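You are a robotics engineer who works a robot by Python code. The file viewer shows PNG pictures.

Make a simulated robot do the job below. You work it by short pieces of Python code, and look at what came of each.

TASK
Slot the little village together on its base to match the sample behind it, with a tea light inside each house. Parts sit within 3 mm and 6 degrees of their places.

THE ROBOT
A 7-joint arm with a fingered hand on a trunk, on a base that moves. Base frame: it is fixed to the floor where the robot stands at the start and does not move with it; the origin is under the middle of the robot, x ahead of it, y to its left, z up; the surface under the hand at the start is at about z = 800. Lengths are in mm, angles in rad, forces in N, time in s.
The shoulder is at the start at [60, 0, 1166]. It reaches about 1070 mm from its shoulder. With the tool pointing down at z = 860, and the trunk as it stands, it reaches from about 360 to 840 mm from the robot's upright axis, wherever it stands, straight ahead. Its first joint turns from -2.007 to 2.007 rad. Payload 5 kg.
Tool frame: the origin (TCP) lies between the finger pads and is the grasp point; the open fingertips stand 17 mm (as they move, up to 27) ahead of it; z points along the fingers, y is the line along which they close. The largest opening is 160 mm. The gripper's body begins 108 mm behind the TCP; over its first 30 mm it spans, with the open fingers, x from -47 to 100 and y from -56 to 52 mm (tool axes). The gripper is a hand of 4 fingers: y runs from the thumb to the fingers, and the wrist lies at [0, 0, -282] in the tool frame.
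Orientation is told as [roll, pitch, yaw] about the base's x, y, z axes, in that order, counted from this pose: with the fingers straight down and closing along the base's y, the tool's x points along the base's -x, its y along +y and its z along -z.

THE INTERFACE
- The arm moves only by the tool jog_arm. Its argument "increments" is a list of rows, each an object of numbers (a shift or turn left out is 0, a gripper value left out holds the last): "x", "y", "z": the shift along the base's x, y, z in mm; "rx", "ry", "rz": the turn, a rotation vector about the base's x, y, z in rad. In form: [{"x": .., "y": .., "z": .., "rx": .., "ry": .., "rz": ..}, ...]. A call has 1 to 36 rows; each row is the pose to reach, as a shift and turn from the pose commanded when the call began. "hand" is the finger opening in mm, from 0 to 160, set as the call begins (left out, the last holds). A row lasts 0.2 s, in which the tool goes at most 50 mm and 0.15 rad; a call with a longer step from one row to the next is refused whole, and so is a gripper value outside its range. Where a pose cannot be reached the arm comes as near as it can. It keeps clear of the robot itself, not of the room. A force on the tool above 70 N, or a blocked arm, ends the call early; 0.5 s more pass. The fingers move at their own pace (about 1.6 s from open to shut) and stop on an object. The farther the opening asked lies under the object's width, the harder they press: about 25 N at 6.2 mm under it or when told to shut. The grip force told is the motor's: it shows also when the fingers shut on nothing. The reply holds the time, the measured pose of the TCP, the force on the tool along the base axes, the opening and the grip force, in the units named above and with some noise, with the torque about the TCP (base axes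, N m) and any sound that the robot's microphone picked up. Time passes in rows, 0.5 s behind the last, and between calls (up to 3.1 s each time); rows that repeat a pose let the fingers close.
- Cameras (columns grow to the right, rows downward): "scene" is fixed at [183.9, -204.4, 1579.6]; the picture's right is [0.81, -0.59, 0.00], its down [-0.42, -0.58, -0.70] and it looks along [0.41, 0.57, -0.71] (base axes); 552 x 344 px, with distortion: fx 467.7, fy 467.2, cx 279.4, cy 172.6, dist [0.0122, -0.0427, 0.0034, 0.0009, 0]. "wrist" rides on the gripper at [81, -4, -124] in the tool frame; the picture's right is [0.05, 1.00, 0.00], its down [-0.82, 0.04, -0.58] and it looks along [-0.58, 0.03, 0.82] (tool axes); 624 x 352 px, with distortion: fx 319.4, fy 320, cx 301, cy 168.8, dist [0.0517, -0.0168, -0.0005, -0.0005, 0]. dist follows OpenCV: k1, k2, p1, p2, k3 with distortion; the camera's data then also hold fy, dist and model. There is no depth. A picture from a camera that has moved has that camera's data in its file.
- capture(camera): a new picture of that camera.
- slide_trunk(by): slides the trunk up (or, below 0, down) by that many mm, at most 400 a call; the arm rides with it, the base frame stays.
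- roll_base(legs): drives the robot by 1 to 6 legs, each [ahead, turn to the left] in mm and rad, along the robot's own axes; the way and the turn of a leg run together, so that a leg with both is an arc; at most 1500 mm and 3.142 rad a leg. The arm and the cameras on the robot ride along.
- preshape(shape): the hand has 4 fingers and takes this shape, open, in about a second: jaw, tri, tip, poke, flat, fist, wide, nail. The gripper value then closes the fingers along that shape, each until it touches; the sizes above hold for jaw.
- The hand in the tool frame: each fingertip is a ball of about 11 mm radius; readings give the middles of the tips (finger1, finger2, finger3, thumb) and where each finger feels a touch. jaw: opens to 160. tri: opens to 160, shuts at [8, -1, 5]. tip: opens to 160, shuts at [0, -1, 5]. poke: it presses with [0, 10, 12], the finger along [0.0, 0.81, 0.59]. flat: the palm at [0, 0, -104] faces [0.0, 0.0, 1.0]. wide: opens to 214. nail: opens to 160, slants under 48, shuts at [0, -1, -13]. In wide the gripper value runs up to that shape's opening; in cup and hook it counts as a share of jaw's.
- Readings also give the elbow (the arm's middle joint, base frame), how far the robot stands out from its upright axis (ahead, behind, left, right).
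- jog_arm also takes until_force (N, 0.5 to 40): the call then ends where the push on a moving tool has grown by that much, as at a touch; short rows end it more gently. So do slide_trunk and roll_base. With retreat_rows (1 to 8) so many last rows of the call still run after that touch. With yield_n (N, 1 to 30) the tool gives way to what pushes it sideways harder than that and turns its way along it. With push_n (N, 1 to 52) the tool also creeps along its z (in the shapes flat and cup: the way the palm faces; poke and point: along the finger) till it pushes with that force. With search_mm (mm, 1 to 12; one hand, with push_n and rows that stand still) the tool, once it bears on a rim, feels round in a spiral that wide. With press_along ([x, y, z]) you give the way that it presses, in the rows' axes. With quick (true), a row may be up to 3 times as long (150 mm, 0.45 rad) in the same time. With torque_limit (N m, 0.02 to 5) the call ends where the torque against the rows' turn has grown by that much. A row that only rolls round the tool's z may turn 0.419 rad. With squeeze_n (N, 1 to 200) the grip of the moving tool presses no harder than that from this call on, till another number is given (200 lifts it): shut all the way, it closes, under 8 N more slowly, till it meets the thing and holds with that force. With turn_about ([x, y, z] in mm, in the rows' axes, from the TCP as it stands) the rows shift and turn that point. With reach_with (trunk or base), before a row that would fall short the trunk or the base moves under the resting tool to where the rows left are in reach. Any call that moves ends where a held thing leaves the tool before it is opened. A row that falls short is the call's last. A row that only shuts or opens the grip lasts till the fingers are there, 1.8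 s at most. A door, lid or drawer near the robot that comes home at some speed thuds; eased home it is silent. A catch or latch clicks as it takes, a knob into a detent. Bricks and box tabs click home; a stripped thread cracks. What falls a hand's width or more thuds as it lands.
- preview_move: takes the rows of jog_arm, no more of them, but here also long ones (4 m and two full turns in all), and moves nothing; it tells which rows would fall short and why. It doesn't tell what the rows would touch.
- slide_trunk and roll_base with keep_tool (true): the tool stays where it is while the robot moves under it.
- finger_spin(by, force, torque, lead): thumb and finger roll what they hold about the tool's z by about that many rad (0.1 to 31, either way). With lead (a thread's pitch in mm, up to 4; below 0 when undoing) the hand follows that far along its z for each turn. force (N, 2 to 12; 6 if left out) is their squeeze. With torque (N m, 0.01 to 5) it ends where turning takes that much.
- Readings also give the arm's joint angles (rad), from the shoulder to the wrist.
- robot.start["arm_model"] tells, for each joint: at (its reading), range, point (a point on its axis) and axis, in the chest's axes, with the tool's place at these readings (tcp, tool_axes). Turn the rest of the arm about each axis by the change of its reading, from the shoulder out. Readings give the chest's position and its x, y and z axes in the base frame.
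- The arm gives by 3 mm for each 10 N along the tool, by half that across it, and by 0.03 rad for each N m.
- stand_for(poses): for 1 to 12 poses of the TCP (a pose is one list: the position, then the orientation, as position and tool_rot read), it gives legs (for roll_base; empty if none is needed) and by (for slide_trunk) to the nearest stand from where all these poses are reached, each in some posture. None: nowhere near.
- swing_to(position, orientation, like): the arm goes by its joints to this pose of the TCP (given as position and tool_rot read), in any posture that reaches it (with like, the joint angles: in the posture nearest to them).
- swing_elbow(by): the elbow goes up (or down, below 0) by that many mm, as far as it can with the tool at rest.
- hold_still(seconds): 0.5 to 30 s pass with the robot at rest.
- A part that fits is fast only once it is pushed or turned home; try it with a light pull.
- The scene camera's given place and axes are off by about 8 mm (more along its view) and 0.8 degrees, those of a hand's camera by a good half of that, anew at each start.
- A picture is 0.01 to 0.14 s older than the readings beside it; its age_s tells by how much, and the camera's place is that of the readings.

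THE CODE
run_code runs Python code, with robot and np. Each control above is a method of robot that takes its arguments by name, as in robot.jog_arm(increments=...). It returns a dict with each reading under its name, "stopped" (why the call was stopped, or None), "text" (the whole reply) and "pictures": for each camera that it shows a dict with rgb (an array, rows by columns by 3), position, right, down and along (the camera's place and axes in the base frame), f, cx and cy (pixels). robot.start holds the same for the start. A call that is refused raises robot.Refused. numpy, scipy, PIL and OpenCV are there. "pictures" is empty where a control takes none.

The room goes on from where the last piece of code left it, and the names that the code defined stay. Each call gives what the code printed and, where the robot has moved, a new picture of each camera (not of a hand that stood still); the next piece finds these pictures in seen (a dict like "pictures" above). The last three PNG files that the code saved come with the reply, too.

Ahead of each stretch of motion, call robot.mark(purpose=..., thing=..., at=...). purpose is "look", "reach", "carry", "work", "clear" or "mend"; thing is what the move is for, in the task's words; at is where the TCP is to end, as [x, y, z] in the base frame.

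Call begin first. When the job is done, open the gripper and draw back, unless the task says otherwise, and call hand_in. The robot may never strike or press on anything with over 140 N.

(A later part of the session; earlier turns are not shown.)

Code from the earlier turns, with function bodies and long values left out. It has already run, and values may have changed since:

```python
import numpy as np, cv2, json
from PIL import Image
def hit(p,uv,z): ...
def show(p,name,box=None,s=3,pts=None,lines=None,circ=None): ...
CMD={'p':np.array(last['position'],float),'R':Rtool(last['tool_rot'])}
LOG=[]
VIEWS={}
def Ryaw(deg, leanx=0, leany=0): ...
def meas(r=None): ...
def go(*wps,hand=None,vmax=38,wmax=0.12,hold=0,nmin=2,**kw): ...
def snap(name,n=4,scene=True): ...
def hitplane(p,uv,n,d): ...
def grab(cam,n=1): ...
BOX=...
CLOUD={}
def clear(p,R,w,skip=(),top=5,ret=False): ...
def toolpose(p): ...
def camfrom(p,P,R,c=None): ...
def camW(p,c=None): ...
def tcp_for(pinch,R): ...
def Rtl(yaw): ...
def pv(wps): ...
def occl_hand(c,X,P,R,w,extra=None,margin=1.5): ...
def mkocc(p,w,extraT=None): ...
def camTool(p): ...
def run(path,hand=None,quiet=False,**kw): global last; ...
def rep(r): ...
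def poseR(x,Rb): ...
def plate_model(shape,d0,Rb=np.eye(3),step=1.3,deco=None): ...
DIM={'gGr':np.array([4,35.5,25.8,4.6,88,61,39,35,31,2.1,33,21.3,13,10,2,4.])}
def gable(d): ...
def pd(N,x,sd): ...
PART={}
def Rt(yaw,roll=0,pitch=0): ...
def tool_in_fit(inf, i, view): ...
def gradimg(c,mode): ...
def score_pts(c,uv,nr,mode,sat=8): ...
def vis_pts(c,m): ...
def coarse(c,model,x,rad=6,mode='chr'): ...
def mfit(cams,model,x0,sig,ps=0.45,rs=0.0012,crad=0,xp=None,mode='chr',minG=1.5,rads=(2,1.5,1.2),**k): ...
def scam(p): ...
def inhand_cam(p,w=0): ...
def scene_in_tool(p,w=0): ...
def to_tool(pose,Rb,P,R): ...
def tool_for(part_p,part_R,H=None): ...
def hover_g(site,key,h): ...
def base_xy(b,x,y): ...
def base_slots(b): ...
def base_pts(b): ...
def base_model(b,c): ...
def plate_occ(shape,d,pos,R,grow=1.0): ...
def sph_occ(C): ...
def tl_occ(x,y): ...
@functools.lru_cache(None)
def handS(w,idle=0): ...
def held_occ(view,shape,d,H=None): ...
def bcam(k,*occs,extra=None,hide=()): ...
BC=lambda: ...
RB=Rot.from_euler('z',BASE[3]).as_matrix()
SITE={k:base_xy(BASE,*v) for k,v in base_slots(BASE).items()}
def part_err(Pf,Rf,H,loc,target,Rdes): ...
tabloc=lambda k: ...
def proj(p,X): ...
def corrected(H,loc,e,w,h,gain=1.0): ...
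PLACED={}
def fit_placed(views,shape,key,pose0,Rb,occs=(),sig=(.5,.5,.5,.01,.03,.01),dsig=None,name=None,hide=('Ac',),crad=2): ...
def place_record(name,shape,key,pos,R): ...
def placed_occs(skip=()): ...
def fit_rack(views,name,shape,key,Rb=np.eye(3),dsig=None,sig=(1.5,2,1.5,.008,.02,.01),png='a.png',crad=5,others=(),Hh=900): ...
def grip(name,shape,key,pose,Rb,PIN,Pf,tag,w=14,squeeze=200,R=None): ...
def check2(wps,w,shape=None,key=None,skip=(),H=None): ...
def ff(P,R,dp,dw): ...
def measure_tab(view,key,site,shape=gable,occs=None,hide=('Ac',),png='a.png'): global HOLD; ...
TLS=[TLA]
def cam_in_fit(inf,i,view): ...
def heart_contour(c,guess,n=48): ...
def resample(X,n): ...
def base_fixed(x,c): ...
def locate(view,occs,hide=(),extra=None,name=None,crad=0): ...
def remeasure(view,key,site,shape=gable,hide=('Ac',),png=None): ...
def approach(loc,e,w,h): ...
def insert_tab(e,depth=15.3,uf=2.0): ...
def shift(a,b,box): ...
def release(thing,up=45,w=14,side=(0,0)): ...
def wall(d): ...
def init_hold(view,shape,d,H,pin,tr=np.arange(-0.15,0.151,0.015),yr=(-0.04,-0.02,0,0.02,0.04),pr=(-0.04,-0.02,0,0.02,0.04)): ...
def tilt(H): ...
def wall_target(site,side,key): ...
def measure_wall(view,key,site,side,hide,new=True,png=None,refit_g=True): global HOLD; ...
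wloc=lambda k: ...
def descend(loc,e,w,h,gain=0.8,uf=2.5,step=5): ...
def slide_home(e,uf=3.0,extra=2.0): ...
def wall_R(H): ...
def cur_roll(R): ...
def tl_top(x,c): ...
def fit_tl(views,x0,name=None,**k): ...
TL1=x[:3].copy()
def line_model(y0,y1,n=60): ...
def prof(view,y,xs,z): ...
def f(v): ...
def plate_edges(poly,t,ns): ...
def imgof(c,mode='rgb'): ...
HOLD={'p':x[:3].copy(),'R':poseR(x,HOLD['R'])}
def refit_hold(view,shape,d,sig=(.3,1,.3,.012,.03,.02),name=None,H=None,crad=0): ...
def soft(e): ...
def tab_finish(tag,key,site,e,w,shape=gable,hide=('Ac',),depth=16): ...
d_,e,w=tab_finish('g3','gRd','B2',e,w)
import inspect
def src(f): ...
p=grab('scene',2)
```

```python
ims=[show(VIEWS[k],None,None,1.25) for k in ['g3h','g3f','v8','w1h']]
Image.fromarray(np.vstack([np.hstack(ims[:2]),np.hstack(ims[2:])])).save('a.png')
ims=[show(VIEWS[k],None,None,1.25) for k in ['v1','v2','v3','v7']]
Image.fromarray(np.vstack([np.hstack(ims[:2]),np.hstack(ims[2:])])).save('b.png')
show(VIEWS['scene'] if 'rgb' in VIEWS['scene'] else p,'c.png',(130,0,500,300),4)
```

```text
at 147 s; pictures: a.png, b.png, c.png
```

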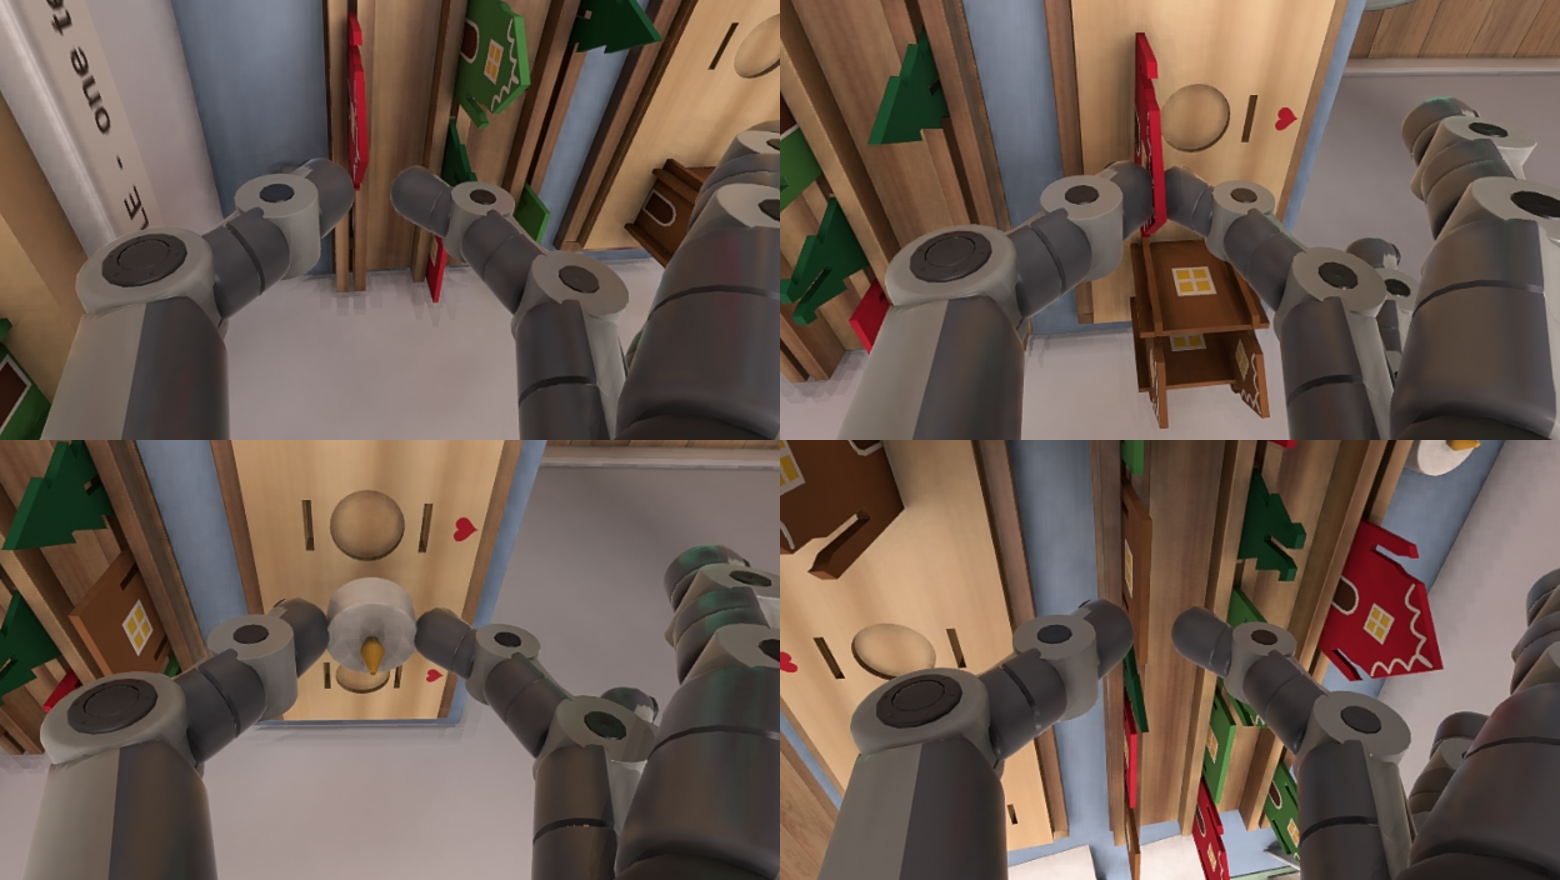

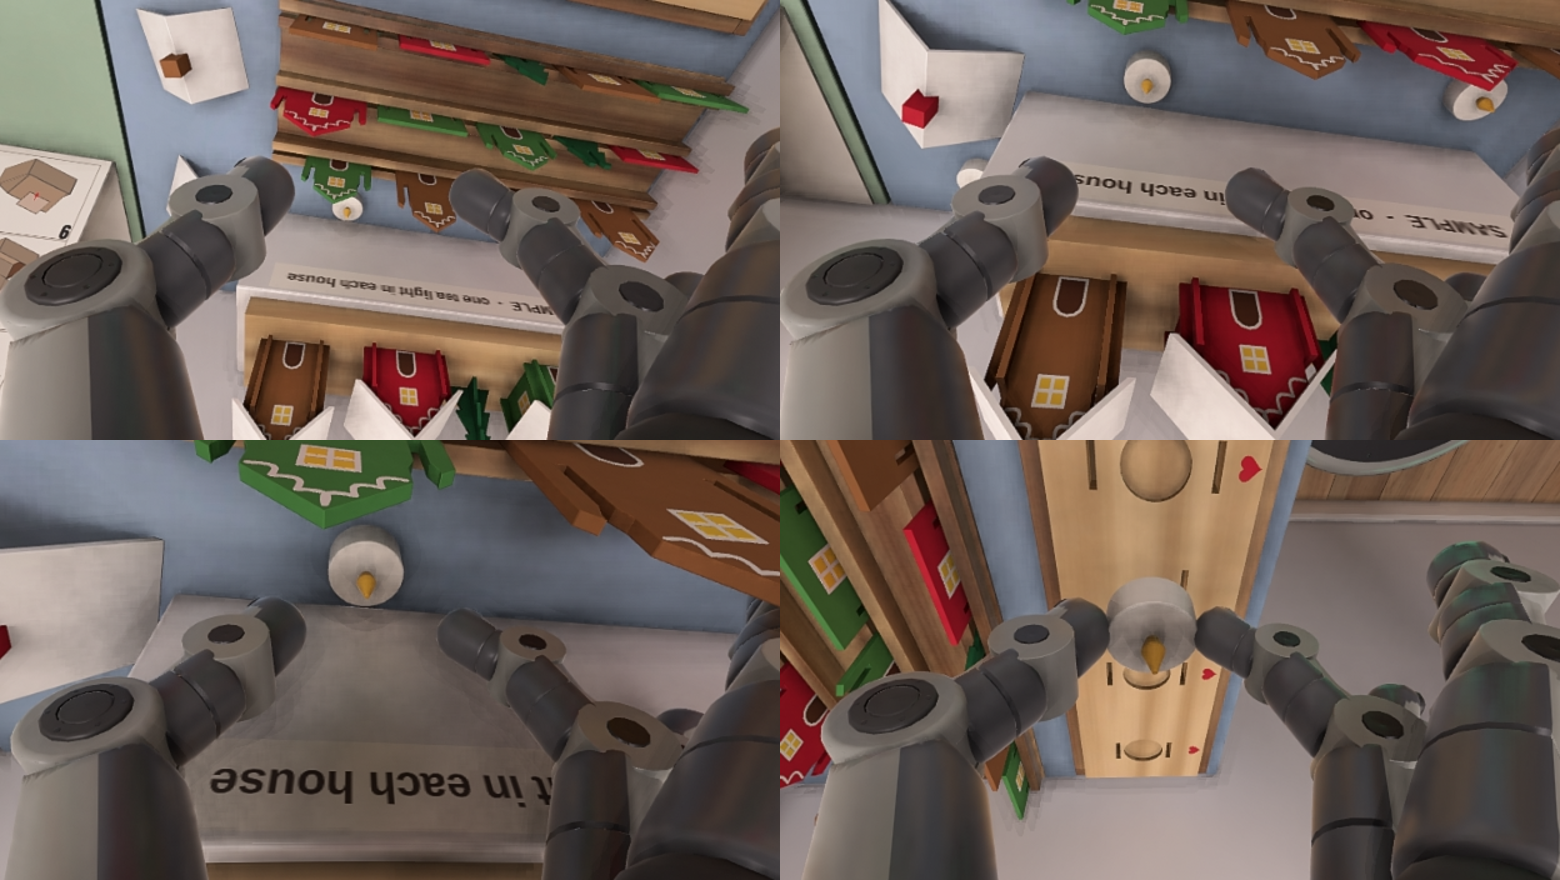

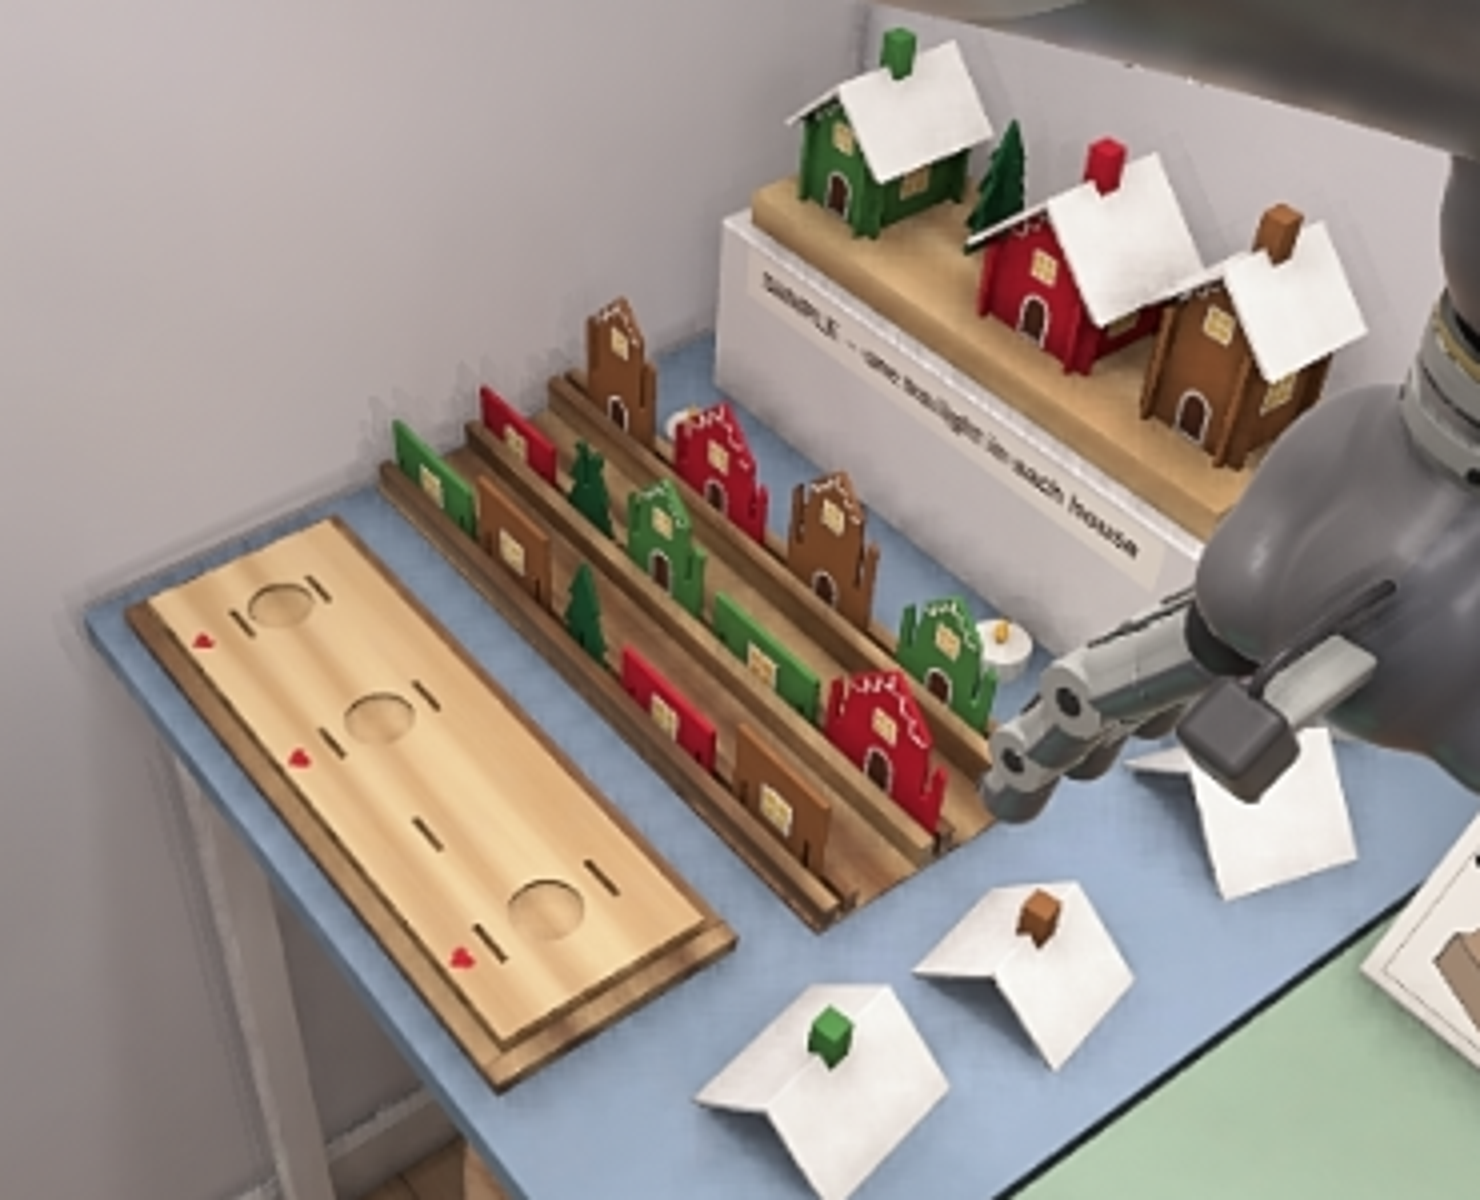

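```python
r=release('red gable wall',45,12)
snap('g3g',6,True)
x,sd=fit_placed(['g3g'],gable,'gRd',SITE['B2']+[0,0,DIM['gRd'][4]],RB,TLS+placed_occs(),sig=(.5,.3,2,.005,.03,.01),name='a.png')
```

```text
t 149.3 pos [520.5, 424.3, 942.2] F [-0.2, 0.3, -0.3] T [0.02, 0.0, -0.01] w 12.0 g 0.0 | err [-1.1 -1.  -1.1] [-1.  2. -5.] q [-1.27  0.71 -0.93  1.94  0.42  1.18  2.77]
placed d [ 0.2  -0.06 -1.38] rot [1.7 0.9 7.5] sd [0.15 0.21 0.5 ] [3.5 1.8 1.8] 339 0.25
at 149 s; pictures: scene, wrist, a.png
```

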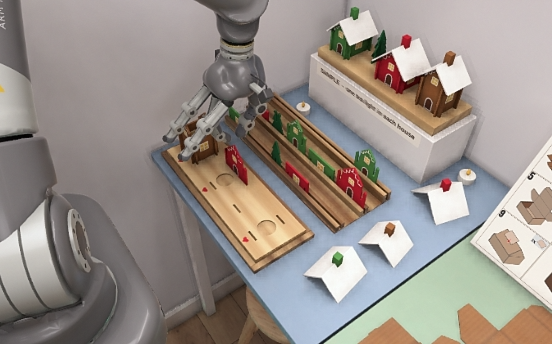

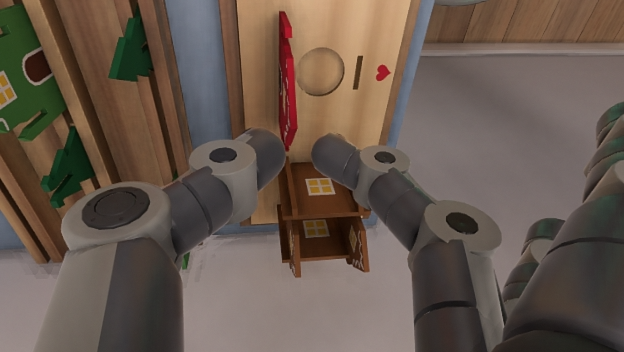

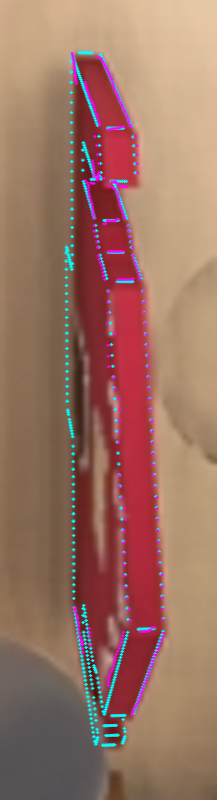

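```python
place_record('B2',gable,'gRd',x[:3],poseR(x,RB))
for yaw,roll,pit,z,w in [(-170,5,-22.6,815.5,44),(-170,6,-22.6,816,44),(-170,6,-22.6,815,44),(-170,6,-22.6,814,44),(-168,7,-22,814,44),(-172,7,-22,814,44)]:
    R=Rt(yaw,roll,pit); P=tcp_for([TL1[0],TL1[1],z],R)
    print(yaw,roll,pit,z,clear(P,R,w,top=7),'\n     shut',clear(P,R,32,top=5))
print([ (l['time_s'],l['width'],l['fingertips']) for l in LOG if l['width']>25 and l['width']<60][:12])
```

```text
-170 5 -22.6 815.5 [(-1.0, 'table', 'tipT'), (0.2, 'rail3', 'idleC'), (1.1, 'ped', 'idleC'), (11.0, 'rackfloor', 'idleC'), (14.3, 'wallL', 'thumb'), (18.6, 'smpbase', 'cam'), (37.5, 'tree1', 'body')] 
     shut [(-0.5, 'table', 'tipT'), (0.2, 'rail3', 'idleC'), (1.1, 'ped', 'idleC'), (11.0, 'rackfloor', 'idleC'), (17.6, 'wallL', 'thumb')]
-170 6 -22.6 816 [(-1.1, 'table', 'tipT'), (0.7, 'rail3', 'idleC'), (1.5, 'ped', 'idleC'), (12.4, 'rackfloor', 'idleC'), (13.3, 'wallL', 'thumb'), (19.1, 'smpbase', 'cam'), (38.1, 'tree1', 'body')] 
     shut [(-0.5, 'table', 'tipT'), (0.7, 'rail3', 'idleC'), (1.5, 'ped', 'idleC'), (12.4, 'rackfloor', 'idleC'), (16.7, 'wallL', 'thumb')]
-170 6 -22.6 815 [(-2.1, 'table', 'tipT'), (0.3, 'rail3', 'idleC'), (1.5, 'ped', 'idleC'), (11.7, 'rackfloor', 'idleC'), (13.3, 'wallL', 'thumb'), (18.8, 'smpbase', 'cam'), (37.3, 'tree1', 'body')] 
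     shut [(-1.5, 'table', 'tipT'), (0.3, 'rail3', 'idleC'), (1.5, 'ped', 'idleC'), (11.7, 'rackfloor', 'idleC'), (16.7, 'wallL', 'thumb')]
-170 6 -22.6 814 [(-3.1, 'table', 'tipT'), (-0.1, 'rail3', 'idleC'), (1.5, 'ped', 'idleC'), (11.0, 'rackfloor', 'idleC'), (13.3, 'wallL', 'thumb'), (18.5, 'smpbase', 'cam'), (36.5, 'tree1', 'body')] 
     shut [(-2.5, 'table', 'tipT'), (-0.1, 'rail3', 'idleC'), (1.5, 'ped', 'idleC'), (11.0, 'rackfloor', 'idleC'), (16.7, 'wallL', 'thumb')]
-168 7 -22 814 [(-3.8, 'table', 'tipT'), (-1.8, 'ped', 'idleC'), (-1.0, 'rail3', 'thumb'), (10.3, 'rackfloor', 'tipT'), (13.5, 'wallL', 'thumb'), (17.9, 'smpbase', 'cam'), (37.8, 'tree1', 'body')] 
     shut [(-3.1, 'table', 'tipT'), (-1.8, 'ped', 'idleC'), (0.2, 'rail3', 'thumb'), (11.6, 'rackfloor', 'tipT'), (16.9, 'wallL', 'thumb')]
-172 7 -22 814 [(-3.8, 'table', 'tipT'), (-2.4, 'rail3', 'idleC'), (5.2, 'ped', 'idleC'), (10.0, 'rackfloor', 'idleC'), (11.2, 'wallL', 'thumb'), (16.7, 'smpbase', 'cam'), (36.8, 'smp', 'cam')] 
     shut [(-3.1, 'table', 'tipT'), (-2.4, 'rail3', 'idleC'), (5.2, 'ped', 'idleC'), (10.0, 'rackfloor', 'idleC'), (14.7, 'wallL', 'thumb')]
[(27.9, 59.5, [[30.2, 124.5, -15.3], [-0.1, 40.2, 5.3], [-29.7, 124.8, -15.0], [-0.4, -42.1, 4.2]]), (29.7, 56.3, [[30.2, 124.5, -15.3], [0.0, 37.8, 5.7], [-29.7, 124.8, -15.0], [-0.1, -40.6, 4.8]]), (31.8, 49.4, [[29.9, 125.0, -15.3], [0.3, 35.3, 5.5], [-30.0, 122.5, -12.8], [-0.1, -38.0, 4.3]]), (34.7, 49.3, [[29.9, 125.0, -15.3], [0.3, 35.3, 5.5], [-30.0, 122.5, -12.8], [0.8, -36.9, 4.1]]), (36.6, 31.3, [[29.9, 107.9, -1.9], [0.6, 25.8, 6.1], [-29.5, 112.0, -3.6], [-0.1, -29.1, 3.7]]), (38.7, 31.5, [[30.8, 107.6, -1.8], [0.6, 25.8, 6.1], [-29.8, 108.7, -2.2], [-0.1, -29.1, 3.7]]), (42.4, 30.6, [[30.0, 103.0, 1.2], [-0.1, 25.5, 6.9], [-29.6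, 103.2, 1.4], [-0.1, -29.1, 3.7]]), (44.1, 32.2, [[30.8, 106.9, -1.9], [0.8, 26.5, 6.0], [-29.5, 106.0, -1.2], [-0.1, -29.1, 3.7]]), (45.6, 32.2, [[30.4, 108.5, -2.0], [0.8, 26.5, 6.0], [-30.1, 106.9, -2.3], [-0.1, -29.1, 3.7]]), (46.9, 32.2, [[29.8, 106.8, -2.4], [0.8, 26.5, 6.0], [-30.1, 106.9, -2.3], [-0.1, -29.1, 3.7]]), (48.6, 32.0, [[29.8, 103.6, 0.6], [0.8, 26.5, 6.0], [-29.8, 103.6, 0.3], [-0.2, -28.5, 4.7]]), (51.2, 46.7, [[29.5, 122.5, -13.6], [0.0, 33.2, 6.0], [-30.3, 124.4, -15.0], [0.1, -35.6, 4.1]])]
at 149 s; pictures: none, as the robot has not moved
```

```python
for l in LOG:
    ft=l.get('fingertips')
    if ft: print(l['time_s'],'w',l['width'],'g',l['grasp_force'],'z',l['position'][2],ft[0],ft[2],'F',ft[1],'T',ft[3])
```

```text
27.9 w 59.5 g 0.1 z 1079.9 [30.2, 124.5, -15.3] [-29.7, 124.8, -15.0] F [-0.1, 40.2, 5.3] T [-0.4, -42.1, 4.2]
29.7 w 56.3 g 0.1 z 1000.6 [30.2, 124.5, -15.3] [-29.7, 124.8, -15.0] F [0.0, 37.8, 5.7] T [-0.1, -40.6, 4.8]
31.8 w 49.4 g 0.1 z 870.5 [29.9, 125.0, -15.3] [-30.0, 122.5, -12.8] F [0.3, 35.3, 5.5] T [-0.1, -38.0, 4.3]
34.7 w 49.3 g 0.0 z 821.2 [29.9, 125.0, -15.3] [-30.0, 122.5, -12.8] F [0.3, 35.3, 5.5] T [0.8, -36.9, 4.1]
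36.6 w 31.3 g 3.5 z 821.2 [29.9, 107.9, -1.9] [-29.5, 112.0, -3.6] F [0.6, 25.8, 6.1] T [-0.1, -29.1, 3.7]
38.7 w 31.5 g 4.0 z 955.5 [30.8, 107.6, -1.8] [-29.8, 108.7, -2.2] F [0.6, 25.8, 6.1] T [-0.1, -29.1, 3.7]
42.4 w 30.6 g 3.9 z 934.8 [30.0, 103.0, 1.2] [-29.6, 103.2, 1.4] F [-0.1, 25.5, 6.9] T [-0.1, -29.1, 3.7]
44.1 w 32.2 g 3.8 z 904.2 [30.8, 106.9, -1.9] [-29.5, 106.0, -1.2] F [0.8, 26.5, 6.0] T [-0.1, -29.1, 3.7]
45.6 w 32.2 g 3.7 z 884.7 [30.4, 108.5, -2.0] [-30.1, 106.9, -2.3] F [0.8, 26.5, 6.0] T [-0.1, -29.1, 3.7]
46.9 w 32.2 g 3.9 z 847.9 [29.8, 106.8, -2.4] [-30.1, 106.9, -2.3] F [0.8, 26.5, 6.0] T [-0.1, -29.1, 3.7]
48.6 w 32.0 g 4.6 z 842.0 [29.8, 103.6, 0.6] [-29.8, 103.6, 0.3] F [0.8, 26.5, 6.0] T [-0.2, -28.5, 4.7]
51.2 w 46.7 g 0.1 z 897.1 [29.5, 122.5, -13.6] [-30.3, 124.4, -15.0] F [0.0, 33.2, 6.0] T [0.1, -35.6, 4.1]
53.8 w 22.0 g 0.1 z 948.7 [30.1, 121.8, -12.1] [-30.3, 124.4, -15.0] F [0.2, 20.6, 5.8] T [-0.3, -22.3, 3.9]
55.0 w 14.6 g 0.1 z 911.3 [30.3, 121.7, -12.2] [-29.8, 121.9, -11.7] F [0.5, 14.8, 5.4] T [-0.1, -18.3, 3.5]
56.5 w 0.1 g 25.0 z 911.3 [30.1, 112.2, -4.5] [-30.4, 111.7, -5.8] F [-0.5, 9.0, 6.6] T [0.0, -11.2, 3.1]
58.4 w 0.1 g 25.7 z 991.0 [29.6, 94.7, 5.1] [-30.4, 98.0, 4.2] F [-0.5, 9.0, 6.6] T [0.0, -11.2, 3.1]
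62.0 w 0.0 g 25.3 z 938.4 [29.6, 94.7, 5.1] [-30.4, 98.0, 4.2] F [-0.5, 9.0, 6.6] T [0.0, -11.2, 3.1]
63.0 w 0.0 g 25.3 z 930.9 [29.6, 94.7, 5.1] [-30.4, 98.0, 4.2] F [-0.5, 9.0, 6.6] T [0.0, -11.2, 3.1]
66.4 w 0.0 g 25.1 z 913.7 [29.6, 94.7, 5.1] [-30.4, 98.0, 4.2] F [-0.5, 9.0, 6.6] T [0.0, -11.2, 3.1]
69.1 w 16.1 g 0.0 z 957.0 [29.4, 124.3, -14.8] [-29.8, 122.4, -11.7] F [0.0, 17.8, 5.4] T [-0.4, -20.6, 3.6]
71.4 w 16.1 g 0.0 z 949.2 [29.4, 124.3, -14.8] [-29.8, 122.4, -11.7] F [0.0, 17.8, 5.4] T [-0.4, -20.6, 3.6]
72.5 w 12.5 g 0.1 z 907.9 [30.2, 125.1, -15.5] [-29.2, 123.4, -14.2] F [-0.2, 16.2, 5.6] T [-0.2, -19.5, 4.9]
74.0 w 0.5 g 24.9 z 908.0 [30.1, 111.5, -4.1] [-29.5, 111.7, -5.0] F [0.0, 10.1, 5.8] T [0.0, -10.6, 2.5]
75.7 w 0.5 g 24.6 z 995.1 [29.6, 98.9, 3.0] [-30.0, 95.4, 3.7] F [0.0, 10.1, 5.8] T [0.0, -10.6, 2.5]
79.1 w 0.5 g 25.2 z 933.2 [29.6, 98.9, 3.0] [-30.0, 95.4, 3.7] F [0.0, 10.1, 5.8] T [0.0, -10.6, 2.5]
79.9 w 0.6 g 25.0 z 928.7 [30.4, 98.0, 2.9] [-30.0, 95.4, 3.7] F [0.0, 10.1, 5.8] T [0.0, -10.6, 2.5]
80.5 w 0.2 g 25.7 z 928.4 [29.6, 95.4, 4.5] [-30.0, 95.4, 3.7] F [0.0, 10.1, 5.8] T [0.0, -10.6, 2.5]
83.0 w 0.2 g 24.6 z 910.5 [29.6, 95.4, 4.5] [-30.0, 95.4, 3.7] F [0.0, 10.1, 5.8] T [-0.2, -9.6, 2.5]
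84.0 w 0.1 g 24.9 z 910.4 [29.6, 95.4, 4.5] [-30.0, 95.4, 3.7] F [0.0, 10.1, 5.8] T [-0.2, -9.6, 2.5]
86.7 w 12.0 g 0.0 z 956.8 [29.8, 123.5, -15.5] [-30.1, 123.9, -14.6] F [-0.4, 16.0, 6.5] T [0.0, -17.8, 3.9]
92.2 w 15.4 g 0.1 z 902.6 [29.8, 123.5, -15.5] [-29.5, 124.3, -15.2] F [-0.4, 16.6, 6.2] T [-0.3, -19.6, 4.4]
93.5 w 15.4 g 0.1 z 871.3 [29.8, 123.5, -15.5] [-29.5, 124.3, -15.2] F [-0.4, 16.6, 6.2] T [-0.3, -19.6, 4.4]
95.4 w 2.0 g 14.7 z 871.4 [29.9, 103.5, -1.2] [-30.3, 103.5, 0.9] F [0.1, 8.2, 6.0] T [0.0, -12.9, 3.4]
97.3 w 2.0 g 15.2 z 977.1 [30.1, 95.1, 5.4] [-30.1, 93.8, 4.8] F [0.1, 8.2, 6.0] T [0.0, -12.9, 3.4]
100.9 w 2.0 g 15.0 z 974.6 [30.1, 95.1, 5.4] [-30.1, 93.8, 4.8] F [0.1, 8.2, 6.0] T [0.0, -12.9, 3.4]
103.4 w 2.0 g 14.6 z 926.5 [30.1, 95.1, 5.4] [-30.1, 93.8, 4.8] F [0.1, 8.2, 6.0] T [0.0, -12.9, 3.4]
107.0 w 2.1 g 14.3 z 888.0 [30.1, 95.1, 5.4] [-30.1, 93.8, 4.8] F [0.1, 8.2, 6.0] T [0.0, -12.9, 3.4]
109.5 w 8.2 g 0.0 z 955.9 [30.2, 124.5, -14.3] [-29.5, 123.6, -13.9] F [0.0, 14.2, 6.5] T [0.3, -17.5, 3.9]
113.2 w 12.8 g 0.1 z 901.8 [29.4, 123.4, -15.6] [-29.4, 124.7, -14.6] F [-0.3, 17.4, 5.9] T [0.3, -18.2, 3.9]
114.4 w 12.8 g 0.0 z 871.7 [29.4, 123.4, -15.6] [-29.4, 124.7, -14.6] F [-0.3, 17.4, 5.9] T [0.3, -18.2, 3.9]
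116.3 w 0.0 g 14.7 z 871.4 [30.4, 99.9, 2.5] [-29.7, 103.2, 1.3] F [-0.2, 9.7, 5.9] T [-0.4, -10.9, 4.0]
118.6 w 0.1 g 15.0 z 946.9 [29.9, 93.9, 4.7] [-29.7, 93.8, 4.3] F [-0.2, 9.7, 5.9] T [-0.4, -10.9, 4.0]
121.9 w 0.0 g 14.7 z 981.3 [29.9, 93.9, 4.7] [-29.7, 93.8, 4.3] F [-0.2, 9.7, 5.9] T [-0.4, -10.9, 4.0]
122.9 w 0.0 g 15.0 z 975.5 [29.9, 93.9, 4.7] [-29.7, 93.8, 4.3] F [0.9, 11.2, 5.7] T [-0.4, -10.9, 4.0]
125.3 w 0.2 g 15.0 z 926.1 [29.9, 93.9, 4.7] [-29.7, 93.8, 4.3] F [0.1, 9.8, 5.8] T [-0.4, -10.9, 4.0]
128.8 w 0.0 g 9.9 z 889.1 [29.9, 93.9, 4.7] [-29.7, 93.8, 4.3] F [0.1, 9.8, 5.8] T [-0.4, -10.9, 4.0]
129.3 w 0.0 g 10.3 z 887.7 [29.9, 93.9, 4.7] [-29.7, 93.8, 4.3] F [0.1, 9.8, 5.8] T [0.2, -11.9, 4.1]
131.9 w 6.7 g 0.1 z 957.7 [30.4, 121.1, -11.7] [-29.4, 125.2, -14.9] F [-0.7, 14.6, 5.8] T [-0.5, -16.7, 3.3]
135.6 w 12.3 g 0.0 z 934.9 [30.4, 121.1, -11.7] [-29.4, 125.2, -14.9] F [-0.2, 16.9, 5.9] T [0.5, -20.3, 5.2]
136.9 w 11.0 g 0.1 z 896.9 [30.4, 121.1, -11.7] [-29.4, 125.2, -14.9] F [-0.4, 15.8, 5.4] T [0.1, -19.1, 3.7]
138.2 w 0.2 g 25.0 z 896.4 [30.6, 110.4, -3.0] [-30.7, 113.0, -5.4] F [-0.6, 10.1, 6.3] T [-0.2, -11.0, 3.0]
140.1 w 0.2 g 24.5 z 1007.7 [29.1, 95.6, 3.7] [-29.8, 94.8, 4.4] F [-0.6, 10.1, 6.3] T [-0.9, -10.1, 2.6]
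142.7 w 0.2 g 24.8 z 919.9 [29.1, 95.6, 3.7] [-29.8, 94.8, 4.4] F [-0.6, 10.1, 6.3] T [-0.9, -10.1, 2.6]
144.0 w 0.2 g 24.9 z 912.8 [29.7, 95.3, 4.4] [-29.8, 94.8, 4.4] F [-0.6, 10.1, 6.3] T [-0.9, -10.1, 2.6]
146.8 w 0.2 g 24.8 z 898.3 [29.7, 95.3, 4.4] [-29.8, 94.8, 4.4] F [-0.6, 10.1, 6.3] T [-0.9, -10.1, 2.6]
149.3 w 12.0 g 0.0 z 942.2 [31.0, 124.1, -14.8] [-29.8, 125.0, -15.3] F [0.3, 16.8, 6.4] T [-0.4, -18.1, 4.5]
at 149 s; pictures: none, as the robot has not moved
```

```python
RT1=Rt(-170,5,-22.6)
PH=tcp_for([TL1[0],TL1[1],868],RT1)
wps=[([600,455,985],Rt(-240,6,-6)),([740,512,950],Rt(-185,5,-20)),(PH,RT1)]
check2(wps,46)
pv(wps+[(tcp_for([TL1[0],TL1[1],815.5],RT1),RT1)])
for z in (868,850,840,830,825,820,816):
    print(z,clear(tcp_for([TL1[0],TL1[1],z],RT1),RT1,46,top=5))
```

```text
clear: [('ped', (1.1, 'idleC', [785, 532, 873])), ('wallL', (13.8, 'thumb', [785, 532, 873])), ('smpbase', (19.4, 'idleO', [785, 532, 873])), ('rail3', (33.3, 'tipT', [785, 532, 873])), ('B2', (33.4, 'tipF', [524, 426, 946]))]
every row is in reach
fingertips at the last pose, as now bent (base frame): [[825.0, 416.0, 855.0], [789.0, 516.0, 815.0], [770.0, 404.0, 832.0], [783.0, 550.0, 814.0]]
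868 [(1.1, 'ped', 'idleC'), (13.8, 'wallL', 'thumb'), (19.4, 'smpbase', 'idleO'), (33.3, 'rail3', 'tipT'), (38.2, 'smp', 'cam')]
850 [(1.1, 'ped', 'idleC'), (13.8, 'wallL', 'thumb'), (19.4, 'rail3', 'tipT'), (28.9, 'smpbase', 'idleO'), (33.4, 'table', 'tipT')]
840 [(1.1, 'ped', 'idleC'), (12.9, 'rail3', 'idleC'), (13.8, 'wallL', 'thumb'), (23.4, 'table', 'tipT'), (28.4, 'rackfloor', 'tipT')]
830 [(1.1, 'ped', 'idleC'), (7.2, 'rail3', 'idleC'), (13.4, 'table', 'tipT'), (13.8, 'wallL', 'thumb'), (20.6, 'rackfloor', 'tipT')]
825 [(1.1, 'ped', 'idleC'), (4.8, 'rail3', 'idleC'), (8.4, 'table', 'tipT'), (13.8, 'wallL', 'thumb'), (17.2, 'rackfloor', 'tipT')]
820 [(1.1, 'ped', 'idleC'), (2.3, 'rail3', 'idleC'), (3.4, 'table', 'tipT'), (13.8, 'wallL', 'thumb'), (14.3, 'rackfloor', 'idleC')]
816 [(-0.6, 'table', 'tipT'), (0.4, 'rail3', 'idleC'), (1.1, 'ped', 'idleC'), (11.4, 'rackfloor', 'idleC'), (13.8, 'wallL', 'thumb')]
at 149 s; pictures: scene, wrist
```

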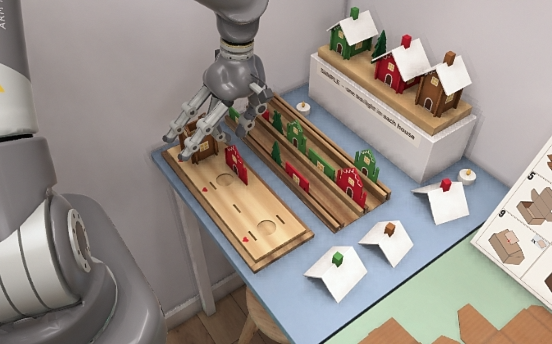

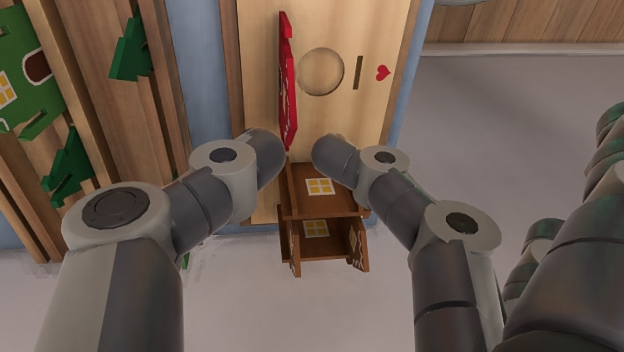

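```python
PG=tcp_for([TL1[0],TL1[1],815.5],RT1)
robot.mark(purpose='reach',thing='tea light',at=PG.tolist())
PH=tcp_for([TL1[0]-8,TL1[1]-2,862],RT1)
wps=[([600,455,985],Rt(-240,6,-6)),([730,510,945],Rt(-185,5,-20)),(PH,RT1)]
check2(wps,46)
r=go(*wps,hand=46,vmax=36)
snap('t2h',6,True)
x,inf=fit_tl(['t2h'],TL1,name='a.png')
```

```text
clear: [('ped', (9.1, 'idleC', [777, 530, 867])), ('wallL', (15.8, 'thumb', [777, 530, 867])), ('rail3', (24.2, 'tipT', [777, 530, 867])), ('smpbase', (29.4, 'idleO', [777, 530, 867])), ('gGrM', (32.0, 'idleC', [743, 516, 932]))]
t 153.3 pos [777.5, 530.1, 865.4] F [0.2, -1.1, -0.6] T [-0.02, -0.04, 0.02] w 45.9 g 0.0 | err [ 0.3 -0.2 -1.2] [ 0.  5. -3.] q [-0.88  1.02 -0.48  1.34  0.12  0.62  1.7 ]
tl [785.97 530.02 817.3   17.95  16.5 ] [0.51 0.51 0.78] 90 0.14
at 153 s; pictures: scene, wrist, a.png
```

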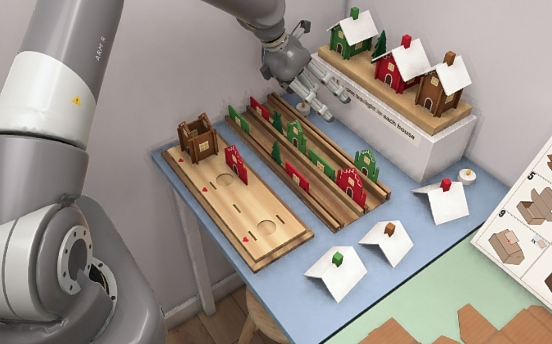

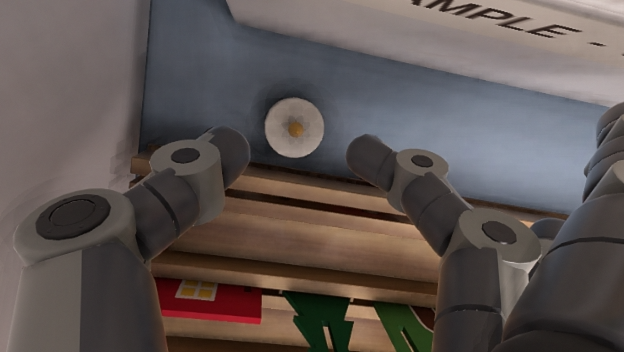

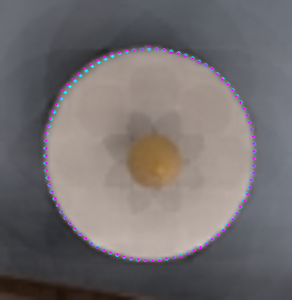

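```python
c=camW(VIEWS['t2h'])
L=[proj(c,[[840.5,y,800] for y in (300,400,500,577)]),proj(c,[[757.3,y,827] for y in (300,400,500,600)]),proj(c,[[734,y,827] for y in (300,400,500,600)]),proj(c,[[840.5,577,z] for z in (800,850,900)]),proj(c,[[x_,627.5,800] for x_ in (740,800,900)])]
c2=dict(c); c2['rgb']=(255*(c['rgbf']/255)**0.7).astype(np.uint8)
show(c2,'a.png',(100,0,624,260),3,lines=L)
```

```text
at 153 s; pictures: a.png
```

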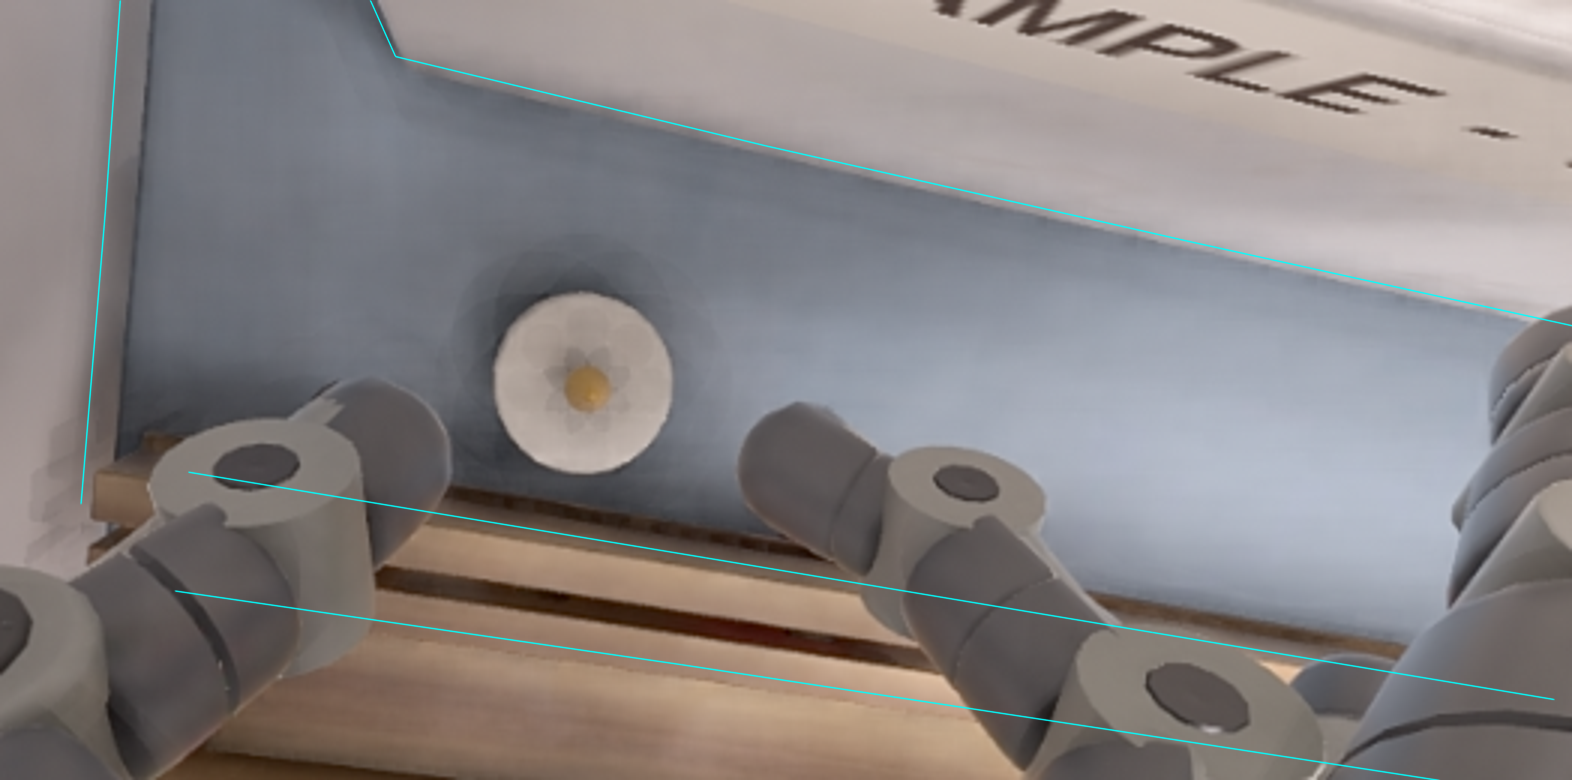

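```python
for l in LOG[2:6]:
    P,R=meas(l); print(l['time_s'],P,np.round(np.degrees(l['tool_rot']),1),l['ft_force'],l['stopped'],'roll',cur_roll(R),clear(P,R,int(l['width']),top=3,skip=('gGrB',)))
    print([s_ for s_ in l['text'].split('\n') if 'touch' in s_ or 'force' in s_.lower()][:4])
for yaw,roll,pit,z in [(-170,3,-22.6,815.6),(-169.5,3,-22.6,815.6),(-170,4,-22.6,816.2),(-170,3,-20,815.8),(-170,3,-25,815.4),(-171,3,-20,815.8)]:
    R=Rt(yaw,roll,pit); P=tcp_for([787.1,531.5,z],R)
    print(yaw,roll,pit,z,clear(P,R,46,top=5))
    print('    tips',np.round(np.array([[0,28,6],[0,-30,3.8],[-30,124.5,-15],[-30,105,0],[30,124.5,-15],[30,105,0]])@R.T+P,1).tolist())
```

```text
31.8 [804.7 273.7 870.5] [ 2.6 -7.1  4. ] [0.1, -0.2, -0.2] None roll 2.5585001960821248 [(3.5, 'ped', 'idleC'), (14.6, 'smpbase', 'idleC'), (29.5, 'smp', 'body')]
['ft_force: [0.1, -0.2, -0.2]', 'grasp_force: 0.1']
34.7 [807.9 273.1 821.2] [ 2.5 -7.   4.1] [-0.7, -1.3, 1.2] stopped in row 9: the force on the tool changed by as much as was asked; the commanded pose now lies on the row's line, as far along as the tool got roll 2.4453950870087575 [(0.4, 'ped', 'idleC'), (0.6, 'table', 'tipT'), (1.1, 'rail3', 'idleC')]
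['ft_force: [-0.7, -1.3, 1.2]', 'grasp_force: 0.0', 'touch: [-, -, -, [8.2, -41.9, 18.9]]', "stopped in row 9: the force on the tool changed by as much as was asked; the commanded pose now lies on the row's line, as far along as the tool got"]
36.6 [807.9 273.3 821.2] [ 2.6 -7.   4.1] [0.2, -0.4, 0.8] None roll 2.5591332799012254 [(0.4, 'ped', 'idleC'), (0.9, 'table', 'tipT'), (1.1, 'rail3', 'idleC')]
['ft_force: [0.2, -0.4, 0.8]', 'grasp_force: 3.5', 'touch: [-, [-0.8, 16.9, 6.0], -, [-0.7, -19.7, 6.5]]']
38.7 [802.7 272.1 955.5] [ 2.6 -7.   4.1] [-0.2, 0.3, -0.3] None roll 2.5588180182127718 [(16.0, 'smpbase', 'idleC'), (28.8, 'ped', 'tipT'), (31.4, 'smp', 'body')]
['ft_force: [-0.2, 0.3, -0.3]', 'grasp_force: 4.0', 'touch: [-, [-1.4, 17.3, 6.1], -, [-1.6, -18.1, 4.7]]']
-170 3 -22.6 815.6 [(-0.8, 'rail3', 'idleC'), (0.2, 'ped', 'idleC'), (0.3, 'table', 'tipT'), (9.4, 'rackfloor', 'idleC'), (16.4, 'wallL', 'thumb')]
    tips [[792.1, 503.9, 816.1], [781.7, 561.0, 815.2], [772.5, 403.4, 828.9], [775.1, 422.9, 814.0], [826.9, 413.6, 851.9], [829.5, 433.1, 837.1]]
-169.5 3 -22.6 815.6 [(-0.6, 'ped', 'idleC'), (0.1, 'rail3', 'idleC'), (0.3, 'table', 'tipT'), (10.2, 'rackfloor', 'idleC'), (16.7, 'wallL', 'thumb')]
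    tips [[792.3, 504.0, 816.1], [781.5, 561.0, 815.2], [773.6, 403.3, 828.9], [776.0, 422.8, 814.0], [827.9, 414.0, 851.9], [830.4, 433.5, 837.1]]
-170 4 -22.6 816.2 [(-0.1, 'rail3', 'idleC'), (0.3, 'table', 'tipT'), (0.7, 'ped', 'idleC'), (10.6, 'rackfloor', 'idleC'), (15.5, 'wallL', 'thumb')]
    tips [[792.0, 503.9, 817.2], [781.8, 561.0, 815.3], [772.0, 403.7, 831.6], [774.7, 422.9, 816.4], [826.4, 414.1, 854.6], [829.1, 433.3, 839.5]]
-170 3 -20 815.8 [(-0.7, 'ped', 'idleC'), (0.4, 'table', 'tipT'), (0.6, 'rail3', 'idleC'), (10.3, 'rackfloor', 'idleC'), (11.1, 'smpbase', 'cam')]
    tips [[792.1, 503.9, 816.3], [781.8, 561.0, 815.4], [773.0, 403.5, 830.7], [774.9, 422.9, 815.6], [828.4, 413.8, 851.2], [830.4, 433.2, 836.1]]
-170 3 -25 815.4 [(-2.1, 'rail3', 'idleC'), (0.3, 'table', 'tipT'), (1.1, 'ped', 'idleC'), (8.7, 'rackfloor', 'idleC'), (16.8, 'wallL', 'thumb')]
    tips [[792.1, 503.9, 815.9], [781.7, 561.0, 815.0], [772.1, 403.3, 827.1], [775.3, 422.9, 812.6], [825.5, 413.4, 852.5], [828.7, 433.0, 837.9]]
-171 3 -20 815.8 [(-1.0, 'rail3', 'idleC'), (0.4, 'table', 'tipT'), (1.1, 'ped', 'idleC'), (8.8, 'rackfloor', 'idleC'), (11.0, 'smpbase', 'cam')]
    tips [[791.6, 503.8, 816.3], [782.3, 561.1, 815.4], [770.7, 403.8, 830.7], [773.0, 423.1, 815.6], [826.3, 413.1, 851.2], [828.6, 432.4, 836.1]]
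at 153 s; pictures: none, as the robot has not moved
```

```python
RT1=Rt(-170.4,2.8,-21)
P0=tcp_for([786.0,530.6,817.8],RT1); print(P0,clear(P0+[1.1,0,0],RT1,46,top=5))
PG,RG=ff(P0,RT1,(-0.1,0.2,0.5),(0,5,-3))
robot.mark(purpose='reach',thing='tea light',at=P0.tolist())
path=[(PG+[-5,-0.5,36],RG),(PG+[-2,0,27],RG),(PG+[-0.7,0,19],RG),(PG+[0,0,12],RG),(PG+[0,0,7],RG),(PG+[0,0,3.5],RG),(PG+[0,0,1.3],RG),(PG,RG)]
r=run(path,until_force=1.8); print(r['fingertips'],r['touch'])
snap('t2a',4,False)
x,inf=fit_tl(['t2a'],[786,530,817],name='a.png')
P,R=toolpose(VIEWS['t2a']); print('top centre in tool',R.T@(x[:3]-P))
```

```text
[784.19 530.54 822.46] [(0.3, 'ped', 'idleC'), (0.4, 'rail3', 'idleC'), (2.5, 'table', 'tipT'), (10.5, 'rackfloor', 'idleC'), (14.4, 'smpbase', 'cam')]
t 156.2 pos [783.3, 531.4, 821.1] F [-0.3, 0.9, 1.0] T [-0.01, -0.01, -0.01] w 46.0 g 0.0 | err [-0.8  0.7 -1.9] [-1.  1. -6.] q [-0.82  1.1  -0.42  1.29  0.17  0.59  1.68]
   > touch: [-, -, -, [-7.6, -38.4, 18.2]]
   > stopped in row 8: the force on the tool changed by as much as was asked; the commanded pose now lies on the row's line, as far along as the tool got
[[31.0, 124.1, -14.8], [0.7, 33.3, 6.6], [-29.8, 125.0, -15.3], [-0.6, -34.9, 3.8]] [None, None, None, [-7.6, -38.4, 18.2]]
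tl [785.24 530.63 816.9   17.89  16.45] [0.5  0.49 0.69] 101 0.12
top centre in tool [1.07 1.06 5.19]
at 156 s; pictures: scene, wrist, a.png
```

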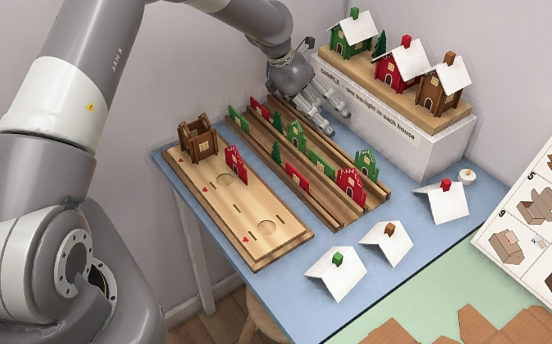

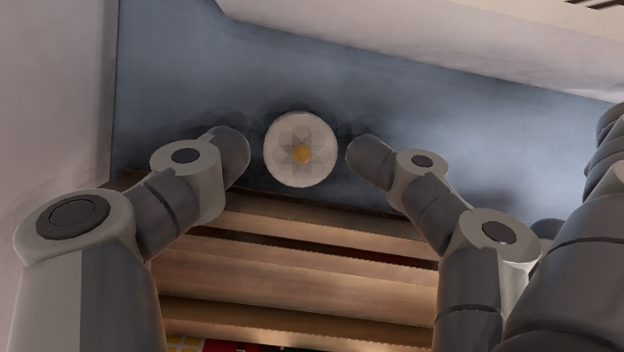

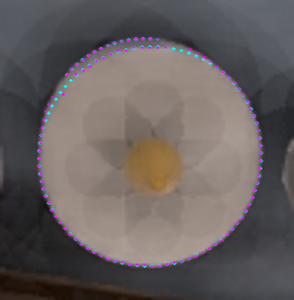

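```python
r=go((CMD['p']+[0.4,0,0],None),hand=0,squeeze_n=8,nmin=2); print(r['fingertips'],r['touch'])
snap('t2b',4,False)
x,inf=fit_tl(['t2b'],[785.3,530.6,817],name='a.png')
P,R=toolpose(VIEWS['t2b']); print('top centre in tool',R.T@(x[:3]-P))
```

```text
t 158.1 pos [783.5, 531.2, 821.1] F [1.0, 0.3, 0.6] T [-0.06, 0.04, 0.06] w 31.5 g 7.0 | err [-1.   0.5 -1.9] [-3.  2. -5.] q [-0.82  1.1  -0.42  1.29  0.17  0.59  1.68]
   > touch: [-, [1.6, 17.0, 5.7], [-39.4, 99.3, -17.3], [1.1, -17.6, 5.1]]
[[29.4, 107.4, -1.2], [0.5, 25.7, 6.8], [-29.5, 107.2, -2.1], [1.0, -28.1, 4.1]] [None, [1.6, 17.0, 5.7], [-39.4, 99.3, -17.3], [1.1, -17.6, 5.1]]
tl [786.   531.5  816.93  17.9   16.4 ] [0.5  0.49 0.7 ] 75 0.13
top centre in tool [ 1.18 -0.28  4.96]
at 158 s; pictures: scene, wrist, a.png
```

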